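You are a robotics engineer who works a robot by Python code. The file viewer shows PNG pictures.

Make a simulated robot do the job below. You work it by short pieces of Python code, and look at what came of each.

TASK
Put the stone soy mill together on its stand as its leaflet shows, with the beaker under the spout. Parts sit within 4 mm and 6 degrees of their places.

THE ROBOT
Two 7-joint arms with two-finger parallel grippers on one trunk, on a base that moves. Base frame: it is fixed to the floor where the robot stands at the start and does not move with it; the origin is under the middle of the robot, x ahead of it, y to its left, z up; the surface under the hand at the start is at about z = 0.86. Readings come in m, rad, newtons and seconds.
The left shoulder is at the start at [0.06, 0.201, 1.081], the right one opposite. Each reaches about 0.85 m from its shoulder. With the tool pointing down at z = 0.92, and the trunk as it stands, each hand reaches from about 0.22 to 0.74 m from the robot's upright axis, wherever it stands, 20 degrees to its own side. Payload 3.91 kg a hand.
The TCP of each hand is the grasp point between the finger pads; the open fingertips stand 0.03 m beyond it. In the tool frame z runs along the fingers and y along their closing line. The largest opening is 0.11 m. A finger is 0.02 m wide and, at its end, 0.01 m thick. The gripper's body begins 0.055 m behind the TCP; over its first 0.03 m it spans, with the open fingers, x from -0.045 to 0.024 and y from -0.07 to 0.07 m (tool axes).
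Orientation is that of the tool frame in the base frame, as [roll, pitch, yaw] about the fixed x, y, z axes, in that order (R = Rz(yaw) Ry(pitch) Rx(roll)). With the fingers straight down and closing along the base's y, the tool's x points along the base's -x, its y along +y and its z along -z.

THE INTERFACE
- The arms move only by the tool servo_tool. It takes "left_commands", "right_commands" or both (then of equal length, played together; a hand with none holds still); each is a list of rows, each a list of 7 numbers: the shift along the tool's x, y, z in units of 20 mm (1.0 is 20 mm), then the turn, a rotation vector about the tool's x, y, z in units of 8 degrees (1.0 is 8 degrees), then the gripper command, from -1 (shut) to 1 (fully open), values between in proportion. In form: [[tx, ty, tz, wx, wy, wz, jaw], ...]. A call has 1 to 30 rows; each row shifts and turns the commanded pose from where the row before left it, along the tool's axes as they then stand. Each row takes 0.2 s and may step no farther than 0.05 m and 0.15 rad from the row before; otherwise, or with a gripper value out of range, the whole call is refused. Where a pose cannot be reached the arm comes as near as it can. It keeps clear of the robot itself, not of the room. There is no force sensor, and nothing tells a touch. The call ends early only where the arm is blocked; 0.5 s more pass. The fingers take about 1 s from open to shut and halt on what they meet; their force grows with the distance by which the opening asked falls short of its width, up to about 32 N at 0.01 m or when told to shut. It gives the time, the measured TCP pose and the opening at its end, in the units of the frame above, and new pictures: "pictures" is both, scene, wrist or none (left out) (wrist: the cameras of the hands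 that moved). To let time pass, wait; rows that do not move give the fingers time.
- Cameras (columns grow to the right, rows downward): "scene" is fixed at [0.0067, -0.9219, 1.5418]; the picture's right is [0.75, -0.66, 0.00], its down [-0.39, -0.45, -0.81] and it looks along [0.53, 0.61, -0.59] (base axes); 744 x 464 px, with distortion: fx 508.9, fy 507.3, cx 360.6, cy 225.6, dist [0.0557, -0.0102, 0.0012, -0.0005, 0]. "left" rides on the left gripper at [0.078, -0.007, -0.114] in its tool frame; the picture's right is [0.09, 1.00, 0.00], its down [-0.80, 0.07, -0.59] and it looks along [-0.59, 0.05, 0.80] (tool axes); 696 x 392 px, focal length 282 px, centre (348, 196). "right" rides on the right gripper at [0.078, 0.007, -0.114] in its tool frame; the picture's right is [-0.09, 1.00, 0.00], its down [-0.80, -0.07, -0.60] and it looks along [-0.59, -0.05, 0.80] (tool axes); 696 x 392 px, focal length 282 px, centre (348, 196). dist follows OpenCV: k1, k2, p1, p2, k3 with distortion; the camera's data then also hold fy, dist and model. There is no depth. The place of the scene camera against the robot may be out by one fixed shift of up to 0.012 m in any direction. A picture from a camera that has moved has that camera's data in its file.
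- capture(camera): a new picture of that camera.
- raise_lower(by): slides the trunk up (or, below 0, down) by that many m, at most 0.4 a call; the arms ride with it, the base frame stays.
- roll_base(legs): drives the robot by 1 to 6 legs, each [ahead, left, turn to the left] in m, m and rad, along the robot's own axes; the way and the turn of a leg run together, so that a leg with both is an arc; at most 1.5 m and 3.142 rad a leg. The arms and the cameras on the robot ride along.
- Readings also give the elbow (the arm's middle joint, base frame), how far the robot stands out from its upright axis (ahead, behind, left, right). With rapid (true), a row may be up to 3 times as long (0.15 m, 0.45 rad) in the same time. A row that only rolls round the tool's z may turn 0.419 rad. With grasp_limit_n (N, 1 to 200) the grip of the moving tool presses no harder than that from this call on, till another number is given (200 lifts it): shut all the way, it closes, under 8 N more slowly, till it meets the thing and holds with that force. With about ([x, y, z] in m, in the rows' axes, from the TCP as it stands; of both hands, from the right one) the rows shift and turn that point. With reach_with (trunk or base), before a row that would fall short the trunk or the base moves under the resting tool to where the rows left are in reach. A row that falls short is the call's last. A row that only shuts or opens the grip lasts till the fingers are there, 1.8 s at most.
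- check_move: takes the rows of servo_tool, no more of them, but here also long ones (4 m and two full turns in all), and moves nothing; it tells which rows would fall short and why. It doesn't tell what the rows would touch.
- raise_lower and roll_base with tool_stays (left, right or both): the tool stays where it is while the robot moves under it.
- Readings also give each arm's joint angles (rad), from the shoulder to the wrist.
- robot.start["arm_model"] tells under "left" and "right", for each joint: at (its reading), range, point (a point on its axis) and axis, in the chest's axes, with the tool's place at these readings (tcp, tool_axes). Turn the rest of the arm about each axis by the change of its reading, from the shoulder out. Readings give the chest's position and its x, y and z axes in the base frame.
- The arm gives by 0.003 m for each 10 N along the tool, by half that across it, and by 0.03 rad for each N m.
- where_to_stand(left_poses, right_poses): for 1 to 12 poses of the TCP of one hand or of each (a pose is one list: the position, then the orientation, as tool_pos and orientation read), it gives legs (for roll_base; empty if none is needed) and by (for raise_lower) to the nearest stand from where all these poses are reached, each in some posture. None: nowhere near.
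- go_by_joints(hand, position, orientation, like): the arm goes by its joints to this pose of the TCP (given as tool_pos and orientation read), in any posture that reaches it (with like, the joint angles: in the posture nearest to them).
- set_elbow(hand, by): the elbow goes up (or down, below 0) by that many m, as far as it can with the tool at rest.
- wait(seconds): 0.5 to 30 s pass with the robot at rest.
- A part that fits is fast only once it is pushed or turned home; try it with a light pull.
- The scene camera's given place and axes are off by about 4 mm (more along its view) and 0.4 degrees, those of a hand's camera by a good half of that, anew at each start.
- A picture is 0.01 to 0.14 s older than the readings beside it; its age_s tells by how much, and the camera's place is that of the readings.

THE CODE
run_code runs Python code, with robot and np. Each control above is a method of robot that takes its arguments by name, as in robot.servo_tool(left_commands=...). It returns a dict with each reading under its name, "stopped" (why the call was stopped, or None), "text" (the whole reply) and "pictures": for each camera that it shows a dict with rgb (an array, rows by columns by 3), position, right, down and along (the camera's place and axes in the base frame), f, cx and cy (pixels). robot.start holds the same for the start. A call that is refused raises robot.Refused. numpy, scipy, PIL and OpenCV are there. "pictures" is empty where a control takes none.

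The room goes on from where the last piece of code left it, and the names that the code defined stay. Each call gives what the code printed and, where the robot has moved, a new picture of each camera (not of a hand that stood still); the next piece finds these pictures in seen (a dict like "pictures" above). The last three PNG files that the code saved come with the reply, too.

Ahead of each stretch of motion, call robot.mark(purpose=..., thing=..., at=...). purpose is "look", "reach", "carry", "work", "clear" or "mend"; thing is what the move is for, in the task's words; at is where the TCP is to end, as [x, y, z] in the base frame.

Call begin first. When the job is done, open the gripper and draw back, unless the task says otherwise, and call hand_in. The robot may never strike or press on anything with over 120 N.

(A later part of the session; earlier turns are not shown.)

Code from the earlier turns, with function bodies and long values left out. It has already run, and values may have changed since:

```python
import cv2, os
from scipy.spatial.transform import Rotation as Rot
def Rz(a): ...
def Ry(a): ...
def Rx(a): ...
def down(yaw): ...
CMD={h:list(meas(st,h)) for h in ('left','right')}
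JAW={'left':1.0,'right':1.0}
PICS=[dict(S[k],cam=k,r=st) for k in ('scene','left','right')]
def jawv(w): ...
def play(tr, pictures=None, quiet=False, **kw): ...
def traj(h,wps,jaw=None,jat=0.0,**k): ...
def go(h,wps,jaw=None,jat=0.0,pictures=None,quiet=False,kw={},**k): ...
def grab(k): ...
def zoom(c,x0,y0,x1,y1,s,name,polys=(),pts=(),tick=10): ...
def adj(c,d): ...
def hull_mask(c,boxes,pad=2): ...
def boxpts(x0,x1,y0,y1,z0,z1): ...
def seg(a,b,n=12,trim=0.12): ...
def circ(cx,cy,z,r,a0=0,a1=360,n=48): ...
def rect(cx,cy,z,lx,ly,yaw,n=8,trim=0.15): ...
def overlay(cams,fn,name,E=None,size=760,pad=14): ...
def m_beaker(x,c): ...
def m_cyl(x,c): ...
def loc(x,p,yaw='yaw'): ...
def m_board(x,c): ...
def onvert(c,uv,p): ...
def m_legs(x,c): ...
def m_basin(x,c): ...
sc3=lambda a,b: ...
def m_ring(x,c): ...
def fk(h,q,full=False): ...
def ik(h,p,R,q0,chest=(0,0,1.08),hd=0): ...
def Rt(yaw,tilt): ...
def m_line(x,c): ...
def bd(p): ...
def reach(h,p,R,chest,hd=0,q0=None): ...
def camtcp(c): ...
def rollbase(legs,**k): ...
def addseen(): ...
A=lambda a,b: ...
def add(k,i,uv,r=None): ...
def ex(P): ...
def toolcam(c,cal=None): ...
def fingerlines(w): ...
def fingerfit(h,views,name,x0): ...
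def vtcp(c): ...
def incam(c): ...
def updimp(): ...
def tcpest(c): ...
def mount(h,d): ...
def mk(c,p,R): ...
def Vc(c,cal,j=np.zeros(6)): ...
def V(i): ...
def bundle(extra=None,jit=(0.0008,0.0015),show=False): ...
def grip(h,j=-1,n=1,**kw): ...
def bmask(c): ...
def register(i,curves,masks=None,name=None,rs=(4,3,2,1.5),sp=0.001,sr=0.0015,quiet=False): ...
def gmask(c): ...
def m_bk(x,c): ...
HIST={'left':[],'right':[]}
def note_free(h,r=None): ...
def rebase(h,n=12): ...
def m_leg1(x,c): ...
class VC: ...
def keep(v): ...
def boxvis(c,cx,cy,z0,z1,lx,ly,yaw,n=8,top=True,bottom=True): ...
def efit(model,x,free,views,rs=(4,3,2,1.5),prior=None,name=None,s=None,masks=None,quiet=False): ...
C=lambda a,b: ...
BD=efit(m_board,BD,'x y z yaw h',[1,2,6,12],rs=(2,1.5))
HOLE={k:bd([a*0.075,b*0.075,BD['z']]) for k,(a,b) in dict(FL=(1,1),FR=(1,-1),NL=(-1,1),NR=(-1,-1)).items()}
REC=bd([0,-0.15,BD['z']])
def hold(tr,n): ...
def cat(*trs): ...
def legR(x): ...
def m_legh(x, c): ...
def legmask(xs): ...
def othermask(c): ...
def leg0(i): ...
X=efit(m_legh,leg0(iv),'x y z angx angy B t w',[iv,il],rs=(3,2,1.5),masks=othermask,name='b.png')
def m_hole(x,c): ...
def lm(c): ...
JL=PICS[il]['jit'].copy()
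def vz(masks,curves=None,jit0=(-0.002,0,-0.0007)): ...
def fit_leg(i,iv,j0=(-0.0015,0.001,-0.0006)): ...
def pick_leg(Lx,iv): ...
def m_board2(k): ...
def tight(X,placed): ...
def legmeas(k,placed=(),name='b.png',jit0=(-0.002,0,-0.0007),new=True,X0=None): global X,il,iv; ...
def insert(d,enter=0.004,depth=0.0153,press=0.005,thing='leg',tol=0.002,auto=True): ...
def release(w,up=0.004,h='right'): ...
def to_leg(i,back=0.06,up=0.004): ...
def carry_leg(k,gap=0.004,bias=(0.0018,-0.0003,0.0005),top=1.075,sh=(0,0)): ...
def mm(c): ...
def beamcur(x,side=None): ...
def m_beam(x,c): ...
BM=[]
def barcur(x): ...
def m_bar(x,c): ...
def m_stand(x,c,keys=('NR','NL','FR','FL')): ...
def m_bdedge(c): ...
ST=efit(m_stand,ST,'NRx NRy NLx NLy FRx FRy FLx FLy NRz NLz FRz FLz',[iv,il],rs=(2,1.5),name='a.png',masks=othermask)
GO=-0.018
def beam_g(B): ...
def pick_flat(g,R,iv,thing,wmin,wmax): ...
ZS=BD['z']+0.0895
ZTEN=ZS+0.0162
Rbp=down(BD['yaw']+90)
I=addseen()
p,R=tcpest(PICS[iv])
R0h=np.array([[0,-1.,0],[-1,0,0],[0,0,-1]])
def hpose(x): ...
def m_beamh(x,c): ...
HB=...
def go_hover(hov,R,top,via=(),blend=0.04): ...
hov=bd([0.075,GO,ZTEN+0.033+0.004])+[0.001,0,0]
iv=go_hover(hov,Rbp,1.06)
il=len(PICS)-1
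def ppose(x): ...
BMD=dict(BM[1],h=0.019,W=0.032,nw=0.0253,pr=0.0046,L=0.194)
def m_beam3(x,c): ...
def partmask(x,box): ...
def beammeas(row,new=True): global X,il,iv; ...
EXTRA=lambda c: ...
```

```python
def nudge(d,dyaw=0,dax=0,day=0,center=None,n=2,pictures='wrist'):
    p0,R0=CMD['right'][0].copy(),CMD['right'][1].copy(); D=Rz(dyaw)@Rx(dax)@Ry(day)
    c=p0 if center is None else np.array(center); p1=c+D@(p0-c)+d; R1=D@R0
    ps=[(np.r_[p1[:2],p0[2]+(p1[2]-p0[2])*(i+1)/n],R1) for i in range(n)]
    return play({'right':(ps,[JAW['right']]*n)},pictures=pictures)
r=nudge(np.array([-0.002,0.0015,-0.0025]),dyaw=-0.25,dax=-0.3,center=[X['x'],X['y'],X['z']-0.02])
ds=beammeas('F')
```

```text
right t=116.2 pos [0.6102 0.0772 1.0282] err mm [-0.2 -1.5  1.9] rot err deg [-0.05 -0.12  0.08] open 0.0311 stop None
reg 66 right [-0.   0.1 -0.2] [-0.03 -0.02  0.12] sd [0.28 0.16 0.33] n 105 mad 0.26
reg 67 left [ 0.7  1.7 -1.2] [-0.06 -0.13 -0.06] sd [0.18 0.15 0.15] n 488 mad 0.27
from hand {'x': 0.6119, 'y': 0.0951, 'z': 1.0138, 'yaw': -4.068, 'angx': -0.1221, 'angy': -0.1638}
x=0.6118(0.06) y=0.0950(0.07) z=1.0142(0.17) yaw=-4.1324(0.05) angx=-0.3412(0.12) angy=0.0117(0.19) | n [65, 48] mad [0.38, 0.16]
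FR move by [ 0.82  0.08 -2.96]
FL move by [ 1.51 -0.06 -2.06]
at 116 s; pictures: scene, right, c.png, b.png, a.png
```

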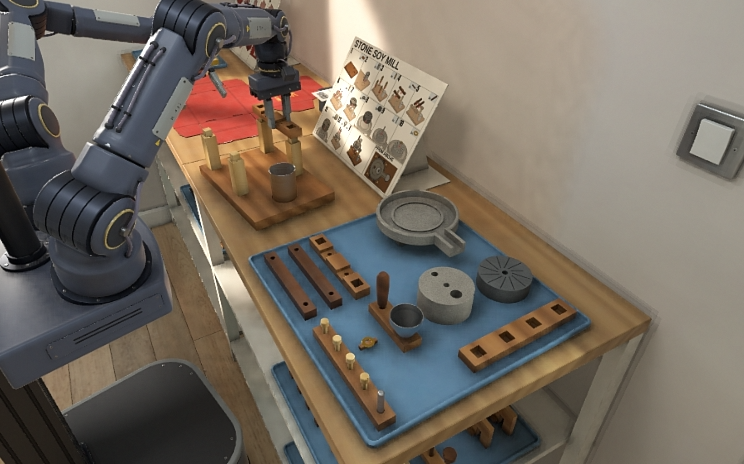

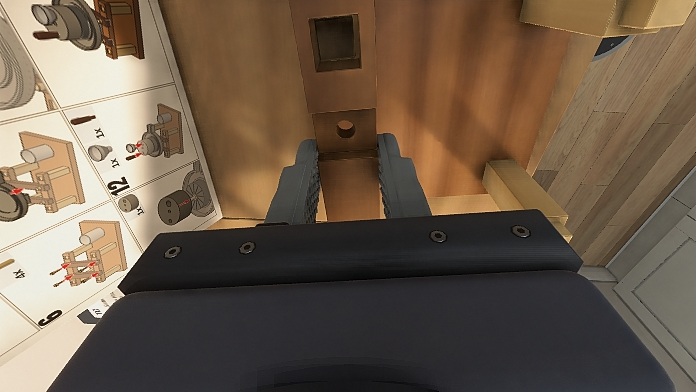

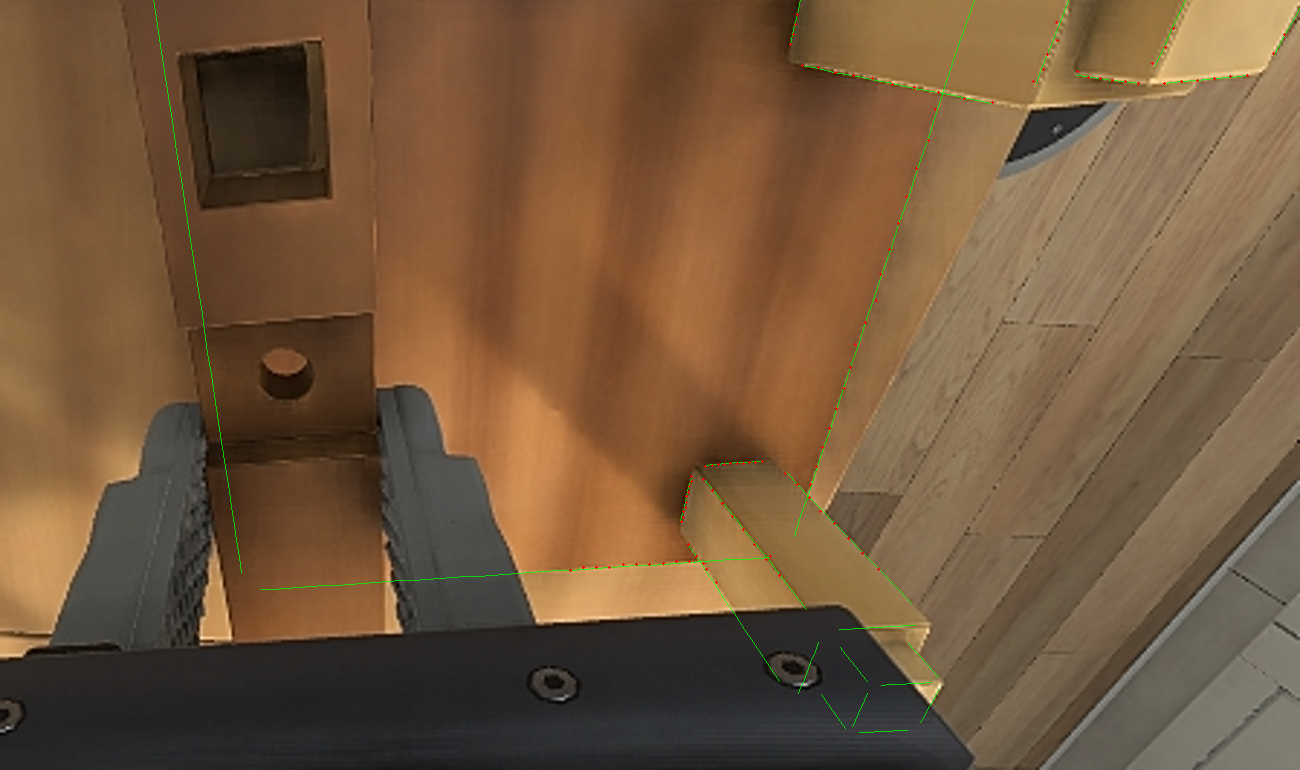

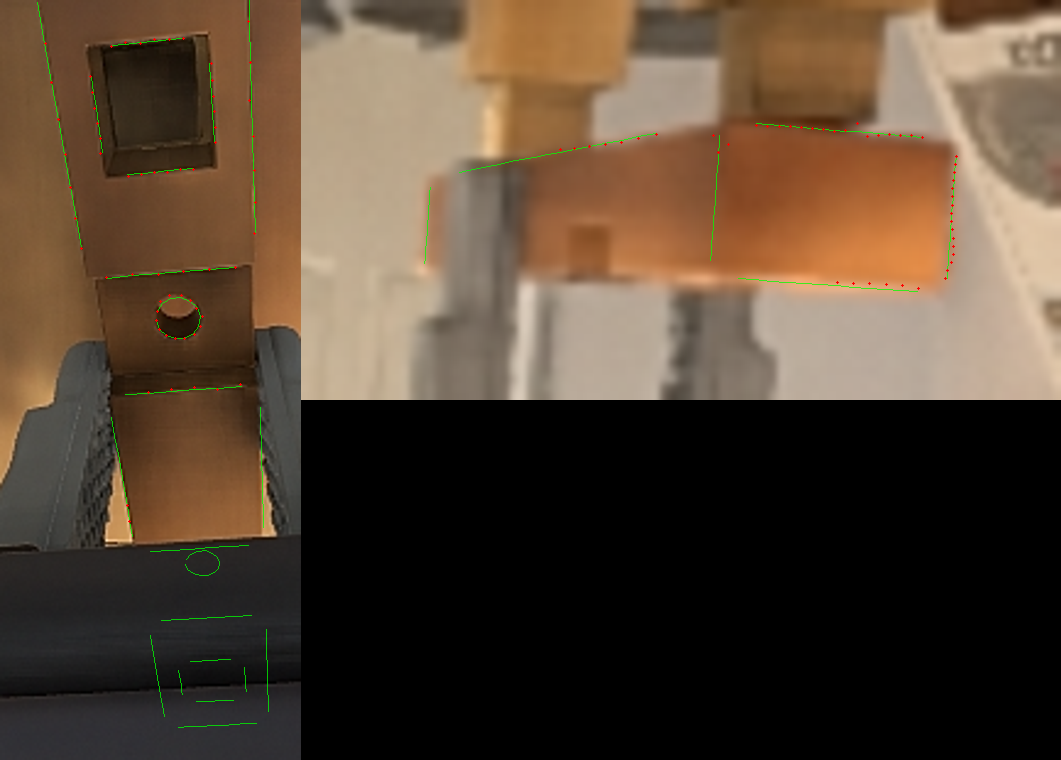

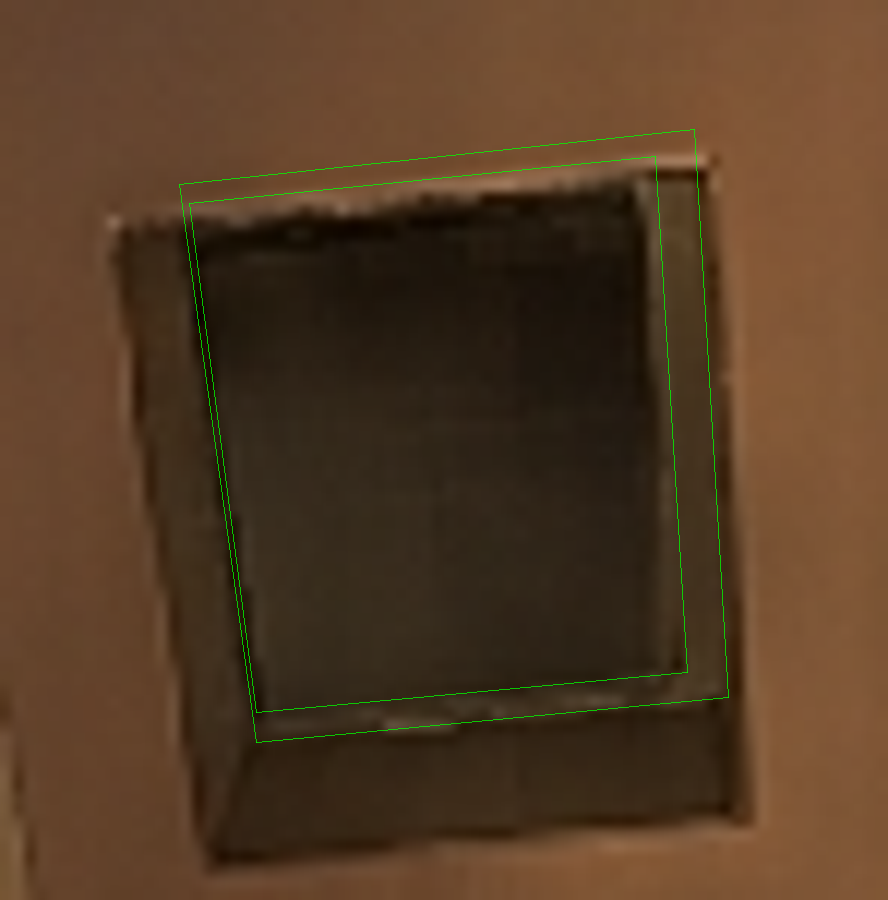

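```python
r=nudge(np.array([0.0010,0.0001,-0.0012]),dyaw=-0.2,center=[X['x'],X['y'],X['z']-0.02])
ds=beammeas('F'); os.remove('c.png'); os.remove('b.png')
```

```text
right t=116.7 pos [0.6114 0.0775 1.0262] err mm [ 0.  -1.3  1.1] rot err deg [-0.12 -0.17 -0.29] open 0.0311 stop None
reg 68 right [ 1.1 -0.2 -0.2] [0.03 0.08 0.13] sd [0.3  0.17 0.33] n 103 mad 0.25
reg 69 left [ 0.7  1.8 -1.2] [-0.07 -0.11 -0.06] sd [0.17 0.15 0.15] n 489 mad 0.27
from hand {'x': 0.6137, 'y': 0.095, 'z': 1.0123, 'yaw': -4.6182, 'angx': -0.138, 'angy': -0.0306}
x=0.6135(0.06) y=0.0948(0.07) z=1.0133(0.16) yaw=-4.7299(0.05) angx=-0.5665(0.11) angy=0.1093(0.19) | n [65, 49] mad [0.3, 0.2]
FR move by [-0.03  0.31 -2.32]
FL move by [-0.89  0.3  -0.83]
at 117 s; pictures: scene, a.png
```

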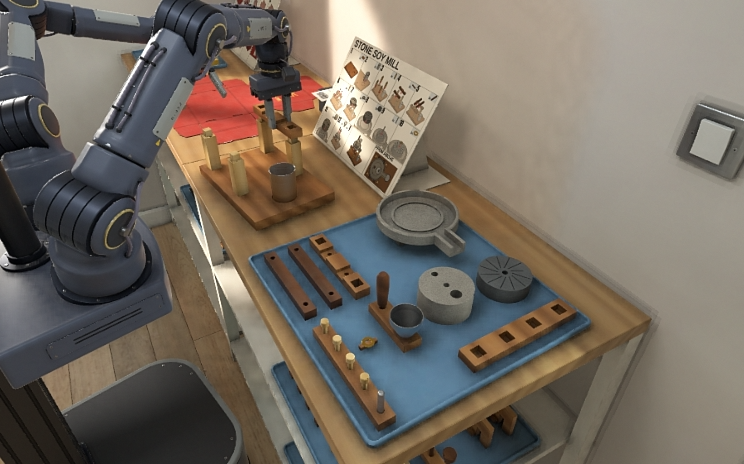

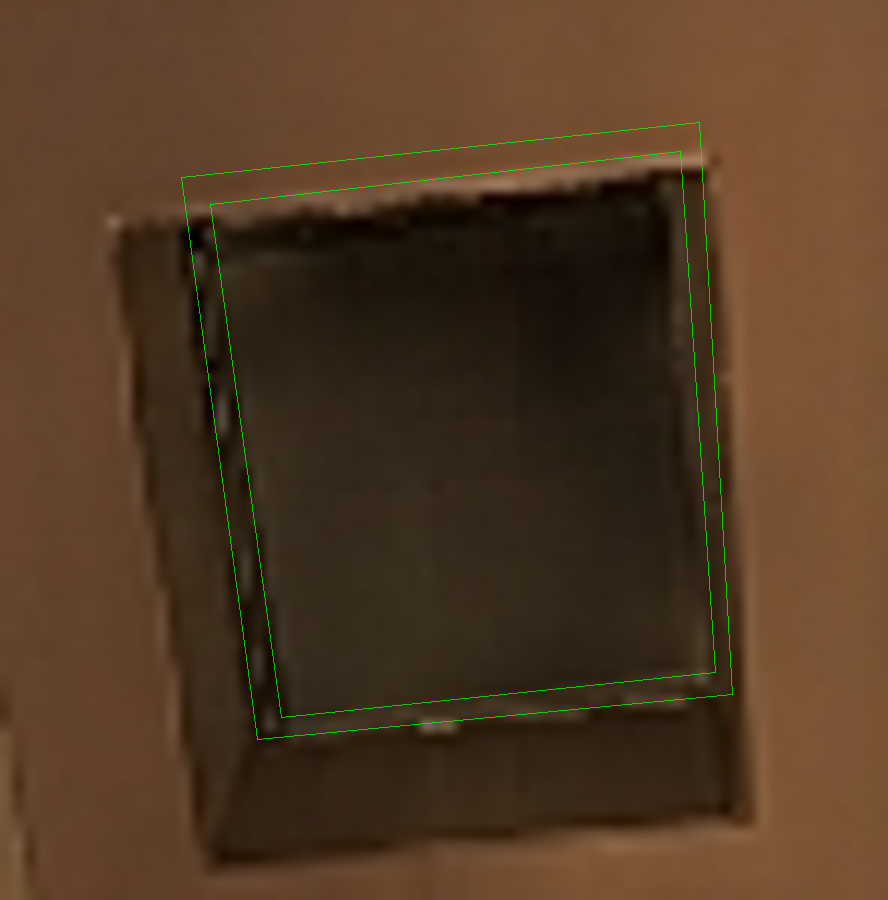

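```python
r=nudge(np.array([-0.0003,0.0002,-0.0055]),dyaw=0.05,center=[X['x'],X['y'],X['z']-0.02],n=4)
ds=beammeas('F'); os.remove('c.png')
```

```text
right t=117.9 pos [0.611  0.0783 1.0187] err mm [-0.1 -0.7 -0.9] rot err deg [-0.12 -0.17 -0.22] open 0.0311 stop None
reg 70 right [0.6 0.2 0. ] [0.05 0.05 0.03] sd [0.26 0.16 0.27] n 99 mad 0.25
reg 71 left [ 0.1  1.7 -1.6] [-0.11 -0.09 -0.03] sd [0.2  0.18 0.16] n 464 mad 0.33
from hand {'x': 0.6134, 'y': 0.096, 'z': 1.0054, 'yaw': -4.5879, 'angx': -0.1387, 'angy': -0.1083}
x=0.6132(0.07) y=0.0957(0.06) z=1.0064(0.15) yaw=-4.7681(0.06) angx=-0.5360(0.10) angy=-0.0059(0.19) | n [65, 51] mad [0.3, 0.22]
FR move by [ 0.25 -0.64  4.64]
FL move by [-0.71 -0.64  6.05]
at 118 s; pictures: scene, right, b.png, a.png
```

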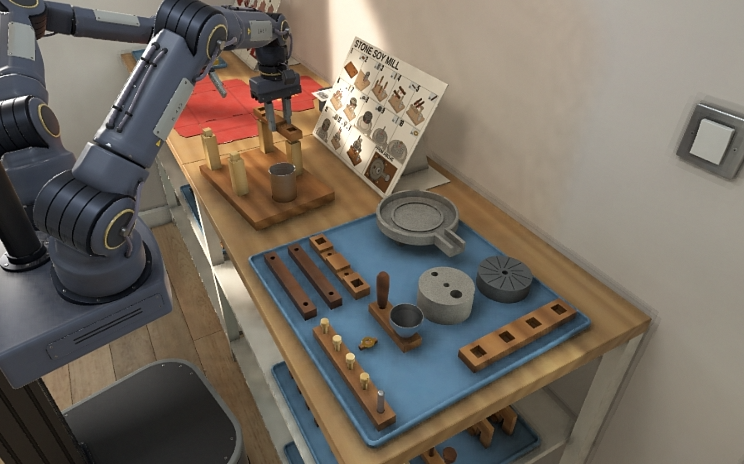

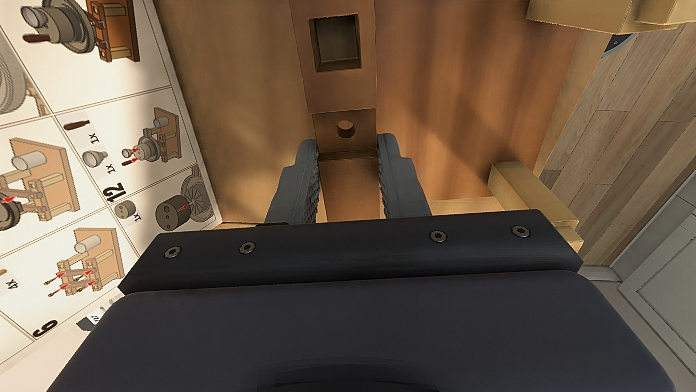

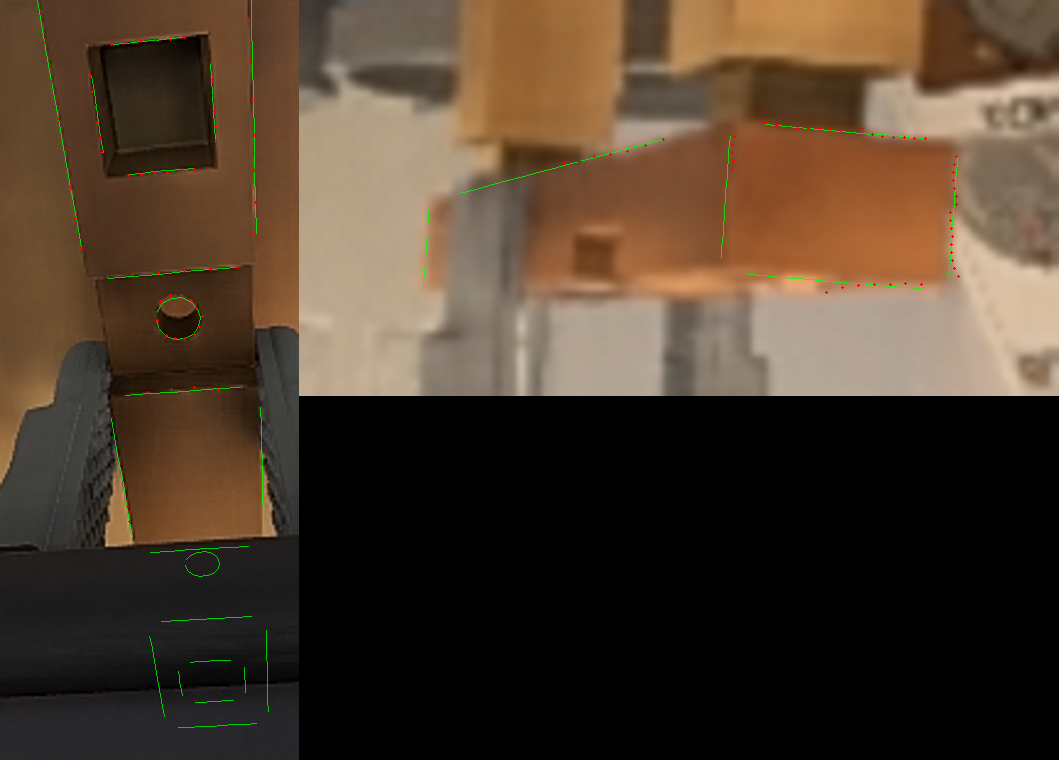

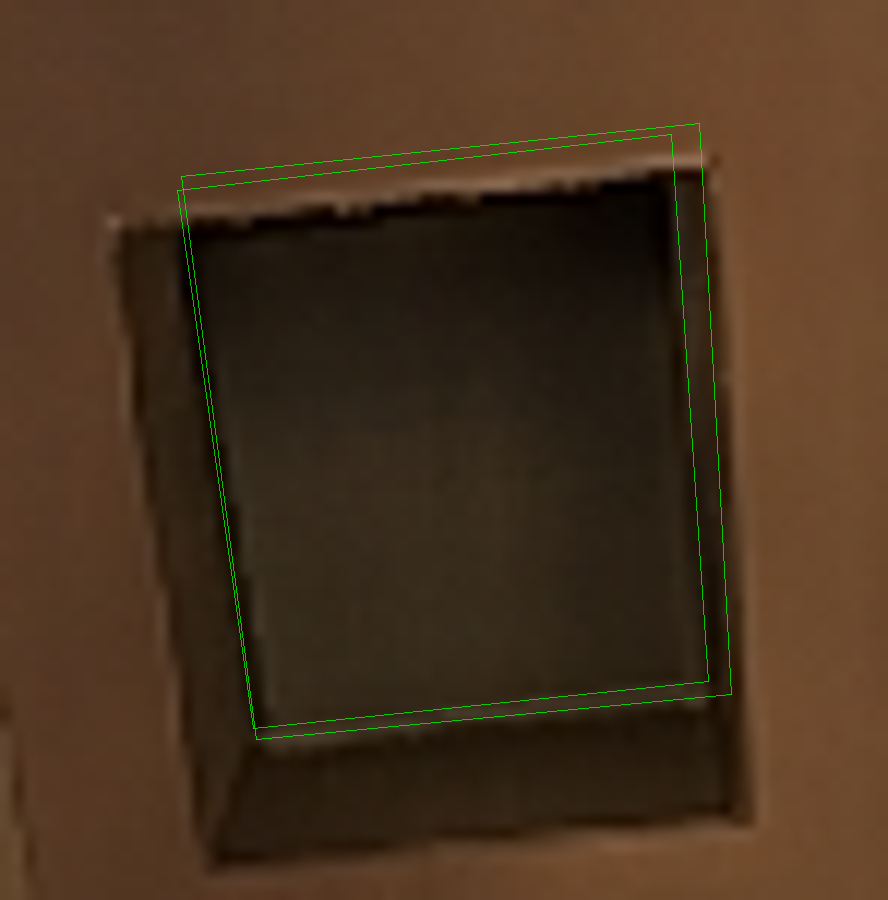

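```python
robot.mark(purpose='work',thing='beam',at=bd([0.075,GO,ZS+0.033]).tolist())
p0,R0=CMD['right'][0].copy(),CMD['right'][1].copy()
r=go('right',[(p0+[-0.0002,-0.0003,-0.011-0.006],Rz(0.1)@R0)],v=0.006,pictures='wrist')
ds=beammeas('F'); os.remove('c.png'); os.remove('a.png'); print('beam bottom above shoulder',X['z']-0.02-ZS)
```

```text
right t=118.9 pos [0.6104 0.0795 1.0081] err mm [-0.5  0.8  5.5] rot err deg [ 0.23 -0.15 -0.15] open 0.0311 stop None
reg 72 right [ 1.2 -0.9 -0.3] [0.04 0.21 0.14] sd [0.27 0.16 0.34] n 90 mad 0.25
reg 73 left [ 0.1  2.  -1.5] [-0.05 -0.12 -0.06] sd [0.19 0.17 0.16] n 419 mad 0.28
from hand {'x': 0.6133, 'y': 0.0962, 'z': 0.9945, 'yaw': -4.4197, 'angx': 0.2031, 'angy': 0.1125}
x=0.6131(0.05) y=0.0959(0.06) z=0.9956(0.18) yaw=-4.4622(0.04) angx=0.3697(0.13) angy=0.1972(0.19) | n [66, 51] mad [0.31, 0.21]
FR move by [-0.04 -1.11 16.59]
FL move by [-0.21 -1.17 15.63]
beam bottom above shoulder 8.98300237041072e-05
at 119 s; pictures: scene, right, b.png
```

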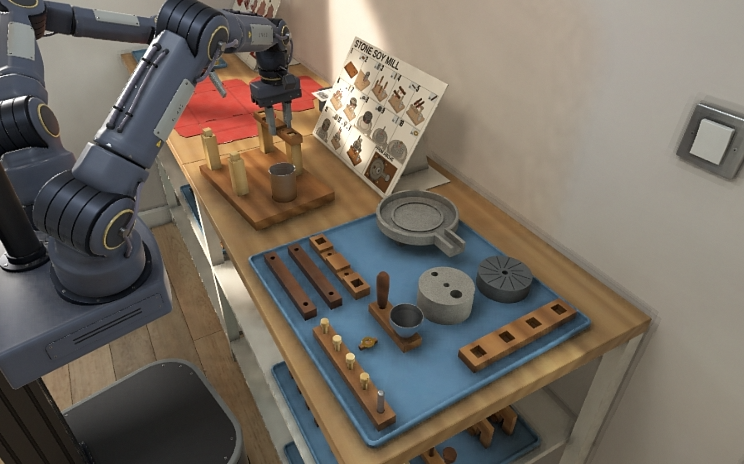

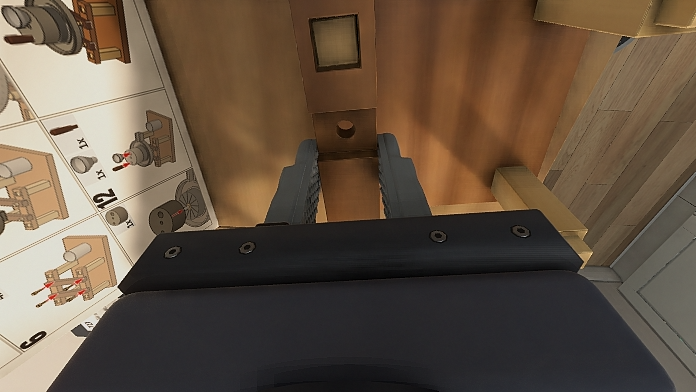

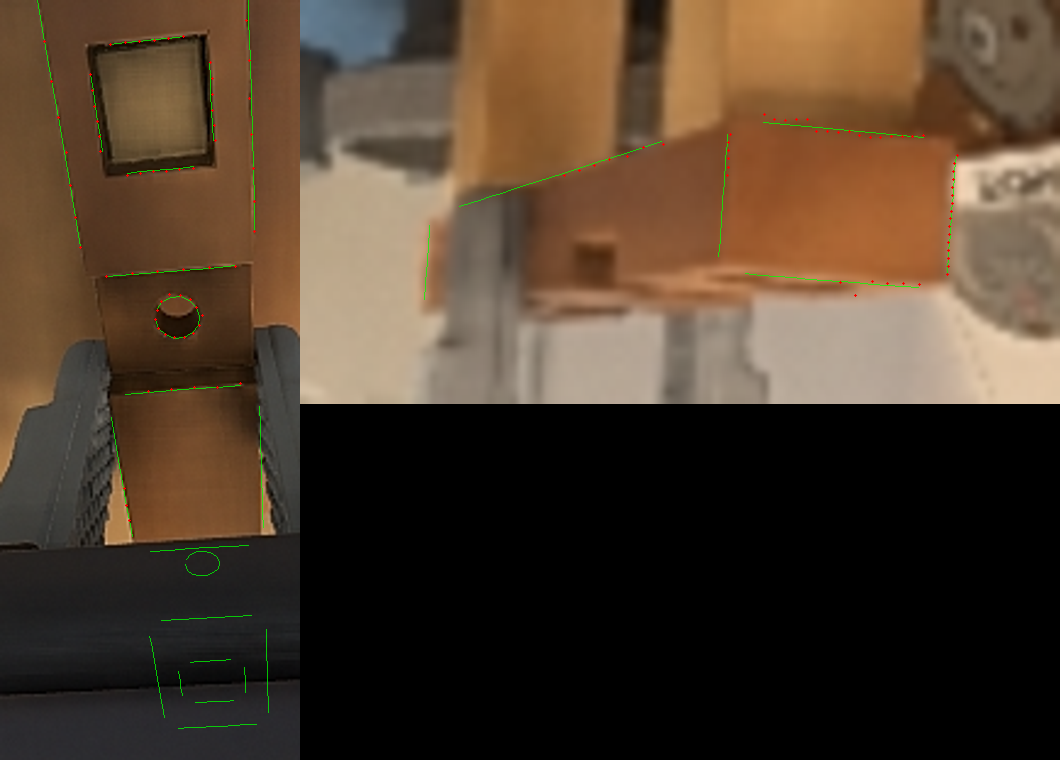

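```python
def leave_to(hov,R,w0,w1,thing0,thing1,lift=0.055,top=None,up=0.004,via=(),jat=0.4):
    p0,R0=CMD['right'][0].copy(),CMD['right'][1].copy()
    robot.mark(purpose='clear',thing=thing0,at=(p0+[0,0,lift]).tolist())
    r=release(w0,up); print('open',r['right_opening']); p0=CMD['right'][0].copy()
    robot.mark(purpose='reach',thing=thing1,at=hov.tolist())
    top=top or hov[2]+0.06
    r=go('right',[(p0+[0,0,lift],R0),*via,(np.r_[hov[:2],top],R),(hov,R)],jaw=jawv(w1),jat=jat,blend=[0.025]+[0.08]*len(via)+[0.05],pictures='wrist'); note_free('right')
    PICS[-1]['jit']=np.zeros(6); return len(PICS)-1
Rb=down(BM[0]['yaw']+90); hov=beam_g(BM[0])+[0,0,0.045]
iv=leave_to(hov,Rb,0.048,0.048,'beam','beam',via=[([0.53,-0.15,1.06],down(82))])
B=efit(m_beam,BM[0],'x y z yaw',[iv],rs=(5,3,2,1.5),name='a.png')
```

```text
open 0.0484
right t=124.4 pos [ 0.4723 -0.3318  0.9411] err mm [ 0.8  0.1 -0.3] rot err deg [ 0.1  -0.11 -0.09] open 0.0484 stop None
x=0.4743(0.06) y=-0.3131(0.06) z=0.8838(0.17) yaw=-9.9429(0.06) | n [106] mad [0.21]
at 124 s; pictures: scene, right, a.png
```

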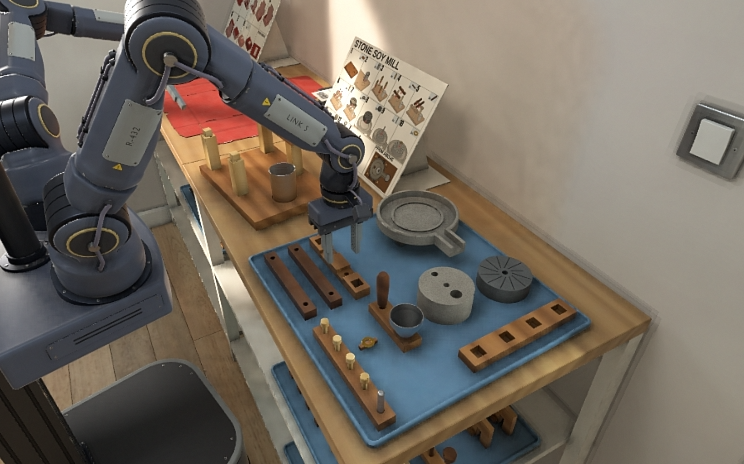

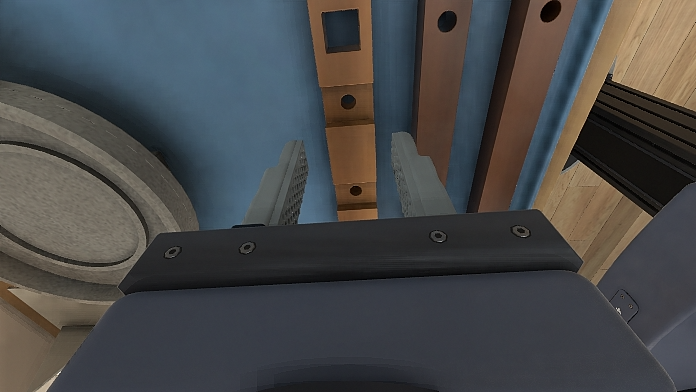

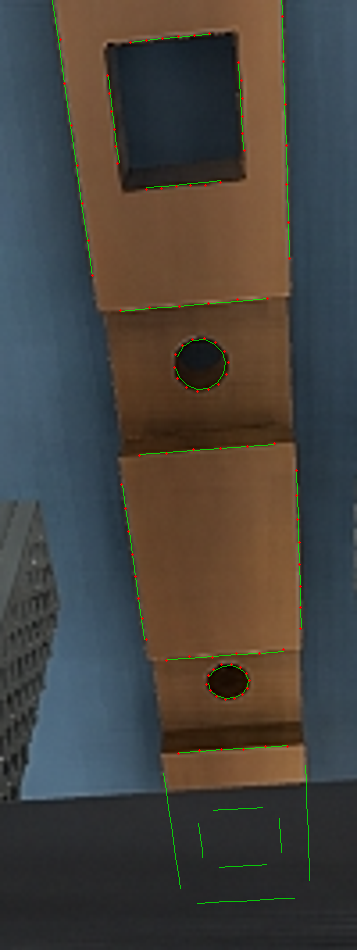

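```python
pick_flat(beam_g(B),Rb,iv,'beam',0.028,0.034)
hov=bd([-0.075,GO,ZTEN+0.033+0.003])+[0.0,0.0005,0]
robot.mark(purpose='carry',thing='beam',at=hov.tolist())
p0=CMD['right'][0].copy()
iv=go_hover(hov,Rbp,1.06,via=[(p0+[0,0,0.07],Rb),(np.array([0.465,-0.19,1.06]),down(82))],blend=[0.04,0.06,0.04])
COV={'FR','FL'}
def m_stand(x,c,keys=('NR','NL','FR','FL')):
    o=[]
    for k in keys:
        p=HOLE[k]+[x.get(k+'x',0),x.get(k+'y',0),0]; z=BD['z']+x.get(k+'z',0); yw=BD['yaw']+x.get('yaw'+k,0)
        if k in COV: o+=boxvis(c,p[0],p[1],z,z+0.085,0.0278,0.0278,yw,n=14,top=False)
        else: o+=boxvis(c,p[0],p[1],z,z+x['H'],0.0278,0.0278,yw,n=10,top='vis')+boxvis(c,p[0],p[1],z+x['H'],z+x['H']+x['T'],0.0176,0.0176,yw,n=6,bottom=False)
    return o
cF=bd([0.075,0,ZS+0.02]); BF=dict(x=cF[0],y=cF[1]+0.0005,z=cF[2],yaw=BD['yaw'],angx=0,angy=0)
beakm=lambda c:hull_mask(c,[np.r_[circ(*REC[:2],0.885,0.031),circ(*REC[:2],0.96,0.031)]],2)
EXTRA=lambda c:partmask(BF,(-.016,.016,-.097,.097,-.02,0))(c)|beakm(c)
HB=efit(m_beamh,HB,'x y z angy yaw',[incam(PICS[iv])],rs=(4,3,2,1.5),prior={'angy':0.3})
ds=beammeas('N')
```

```text
off [-0.0007 -0.0002  0.0003]
right t=126.9 pos [ 0.472  -0.3305  0.8971] err mm [1.5 0.6 1. ] rot err deg [ 0.12  0.01 -0.15] open 0.0313 stop None
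right t=131.3 pos [0.4636 0.0901 1.0272] err mm [ 1.7  1.3 -0.5] rot err deg [ 0.11 -0.04 -0.17] open 0.0313 stop None
x=-0.0183(0.06) y=0.0004(0.10) z=0.0117(0.22) angy=-0.4420(0.19) yaw=-0.0966(0.09) | n [71] mad [0.4]
reg 75 right [ 0.5 -1.3 -0.4] [ 0.12  0.03 -0.23] sd [0.23 0.16 0.28] n 157 mad 0.17
reg 76 left [ 1.3  2.  -2.2] [-0.12 -0.09 -0.07] sd [0.17 0.17 0.17] n 398 mad 0.21
from hand {'x': 0.4643, 'y': 0.1062, 'z': 1.0153, 'yaw': -4.5805, 'angx': 0.6361, 'angy': 0.0375}
x=0.4647(0.07) y=0.1061(0.07) z=1.0147(0.21) yaw=-4.8871(0.05) angx=-0.3753(0.14) angy=-0.0291(0.20) | n [64, 42] mad [0.5, 0.29]
NR move by [-0.29  0.07 -3.43]
NL move by [-2.26  0.94 -2.45]
at 131 s; pictures: scene, right, c.png, b.png, a.png
```

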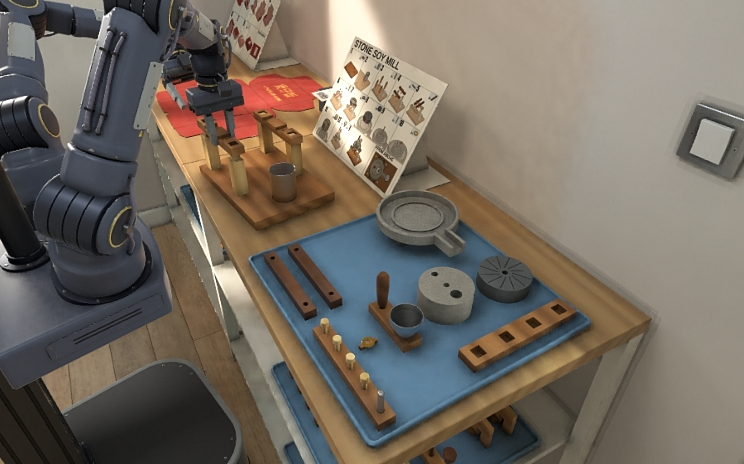

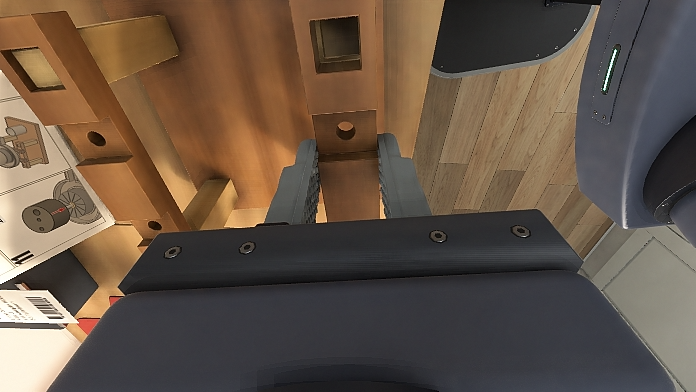

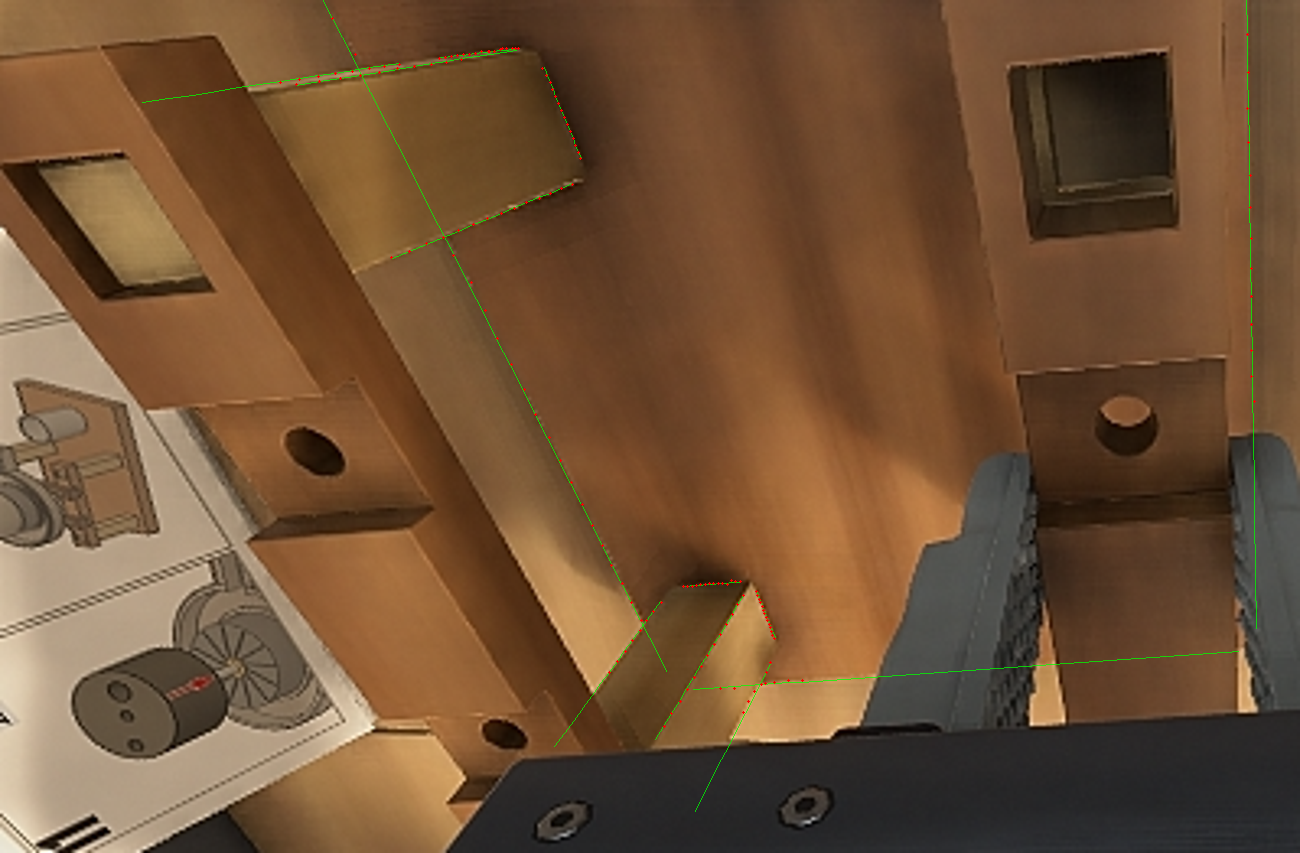

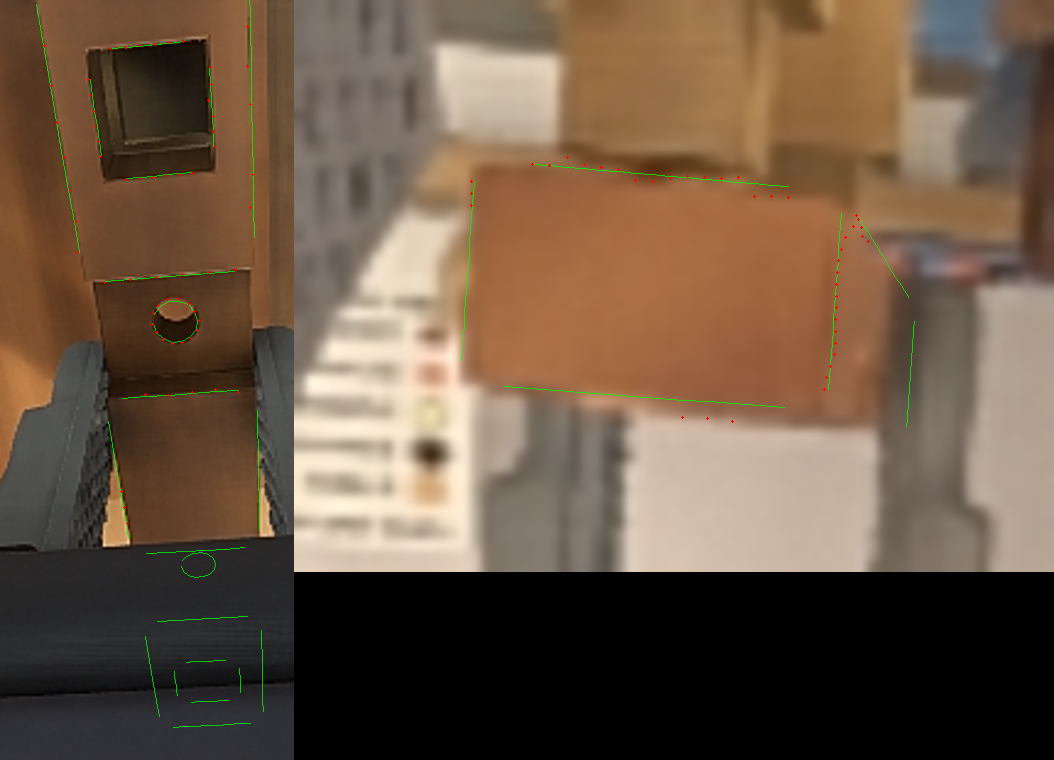

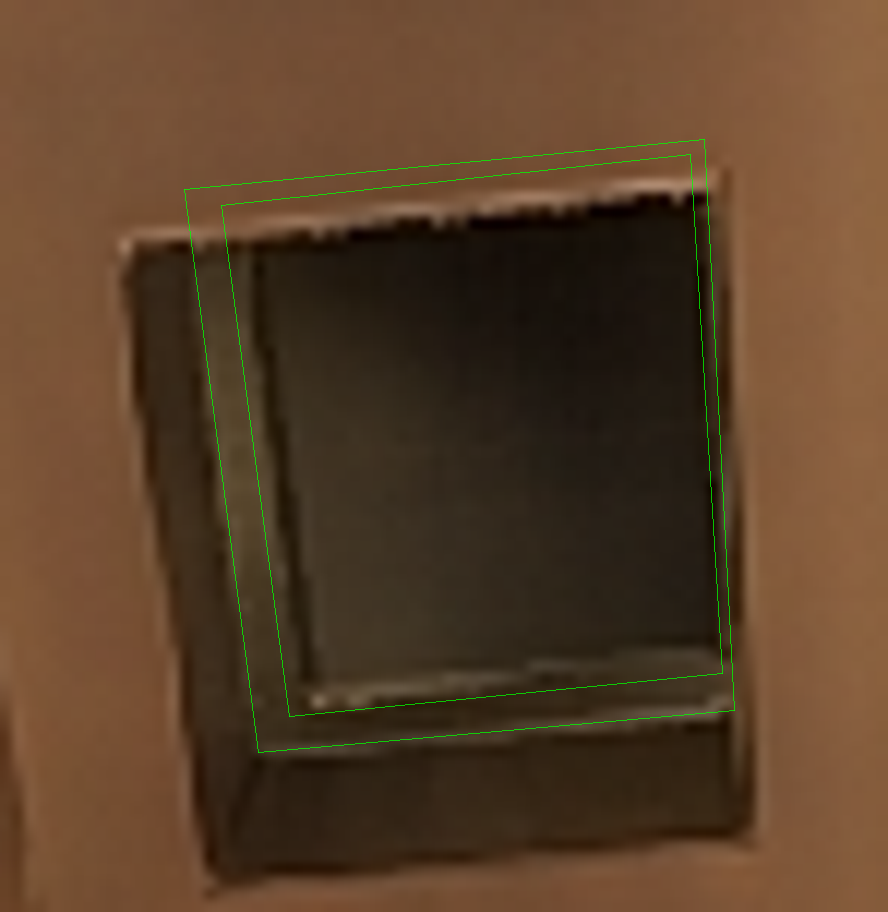

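```python
ST['NRx']=-0.0004; ST['NRy']=-0.0003
r=nudge(np.array([-0.0013,0.0,-0.0012]),dyaw=0.27,center=[X['x'],X['y'],X['z']-0.02])
ds=beammeas('N'); os.remove('c.png')
```

```text
right t=132.0 pos [0.4609 0.0899 1.0256] err mm [ 0.2  1.1 -0.9] rot err deg [-0.06 -0.03  0.08] open 0.0313 stop None
reg 77 right [ 0.1 -1.1 -0.7] [ 0.14  0.07 -0.23] sd [0.24 0.16 0.28] n 156 mad 0.16
reg 78 left [ 1.5  2.1 -2.2] [-0.13 -0.08 -0.13] sd [0.19 0.19 0.17] n 392 mad 0.25
from hand {'x': 0.4622, 'y': 0.1066, 'z': 1.0145, 'yaw': -4.0976, 'angx': 0.5579, 'angy': 0.1167}
x=0.4625(0.06) y=0.1065(0.07) z=1.0142(0.17) yaw=-4.4262(0.04) angx=-0.0490(0.11) angy=0.0129(0.20) | n [65, 40] mad [0.44, 0.21]
NR move by [ 0.56 -0.53 -2.55]
NL move by [ 0.59  0.39 -2.42]
at 132 s; pictures: scene, b.png, a.png
```

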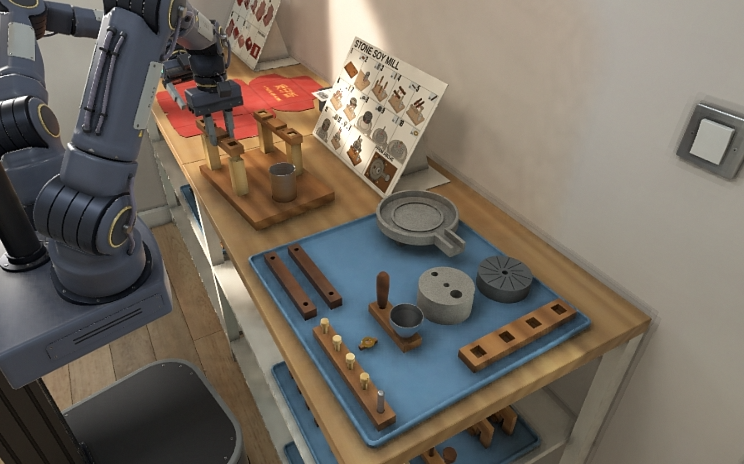

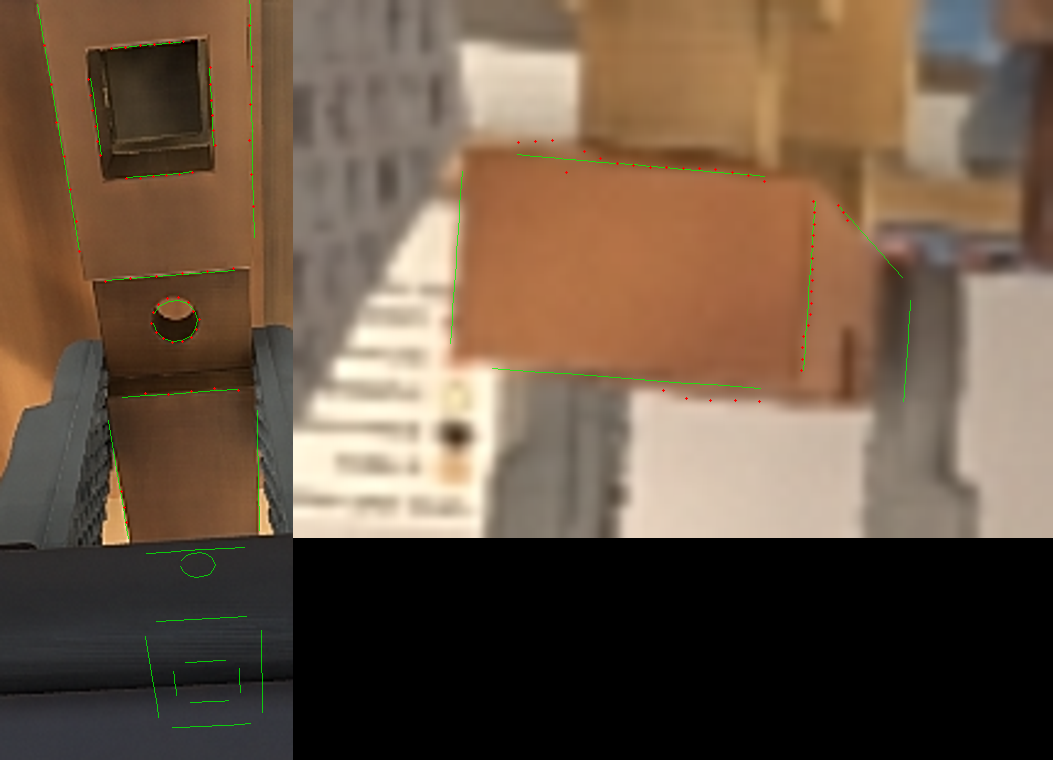

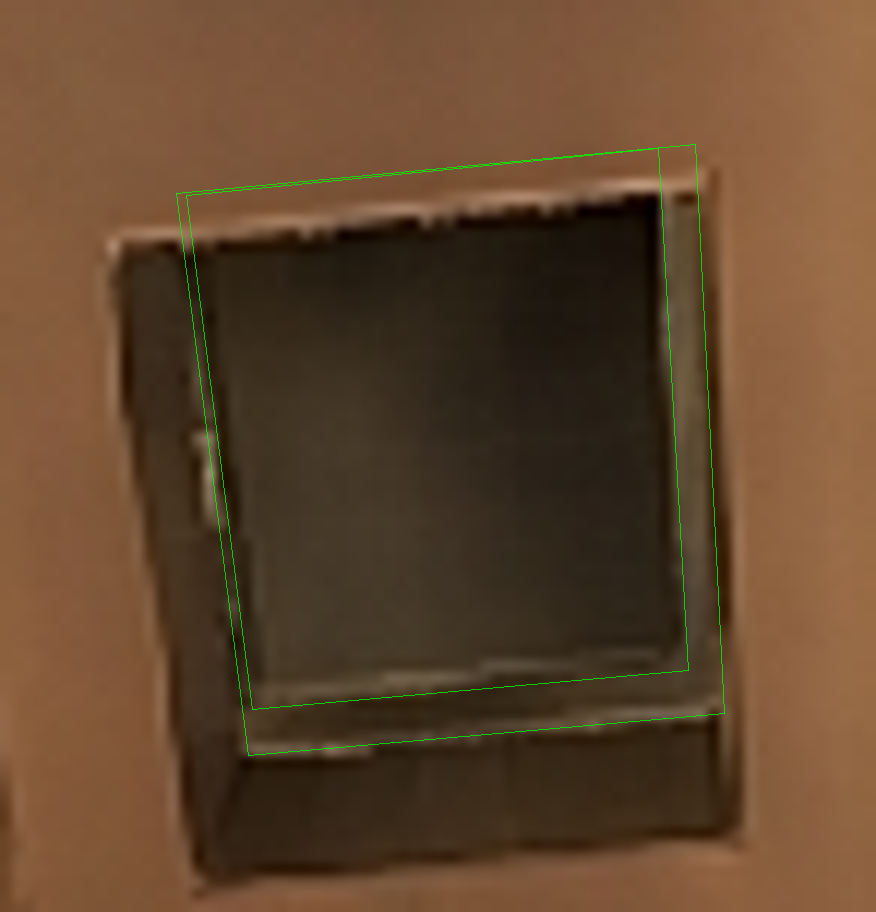

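```python
r=nudge(np.array([0.0003,-0.0002,-0.0062]),center=[X['x'],X['y'],X['z']-0.02],n=4)
ds=beammeas('N'); os.remove('c.png')
```

```text
right t=133.0 pos [0.4612 0.0894 1.0216] err mm [0.2 0.8 1.3] rot err deg [-0.06 -0.03  0.08] open 0.0313 stop None
reg 79 right [-0.2 -0.9 -0.3] [ 0.08 -0.03 -0.23] sd [0.24 0.15 0.26] n 154 mad 0.15
reg 80 left [ 1.4  2.1 -2.2] [-0.15 -0.1  -0.12] sd [0.18 0.19 0.17] n 370 mad 0.22
from hand {'x': 0.4626, 'y': 0.1061, 'z': 1.0091, 'yaw': -4.1277, 'angx': 0.5249, 'angy': 0.0341}
x=0.4629(0.06) y=0.1060(0.07) z=1.0089(0.18) yaw=-4.4324(0.04) angx=-0.1271(0.12) angy=-0.0031(0.19) | n [63, 42] mad [0.42, 0.2]
NR move by [ 0.18 -0.03  2.67]
NL move by [0.19 0.89 3.  ]
at 133 s; pictures: scene, right, b.png, a.png
```

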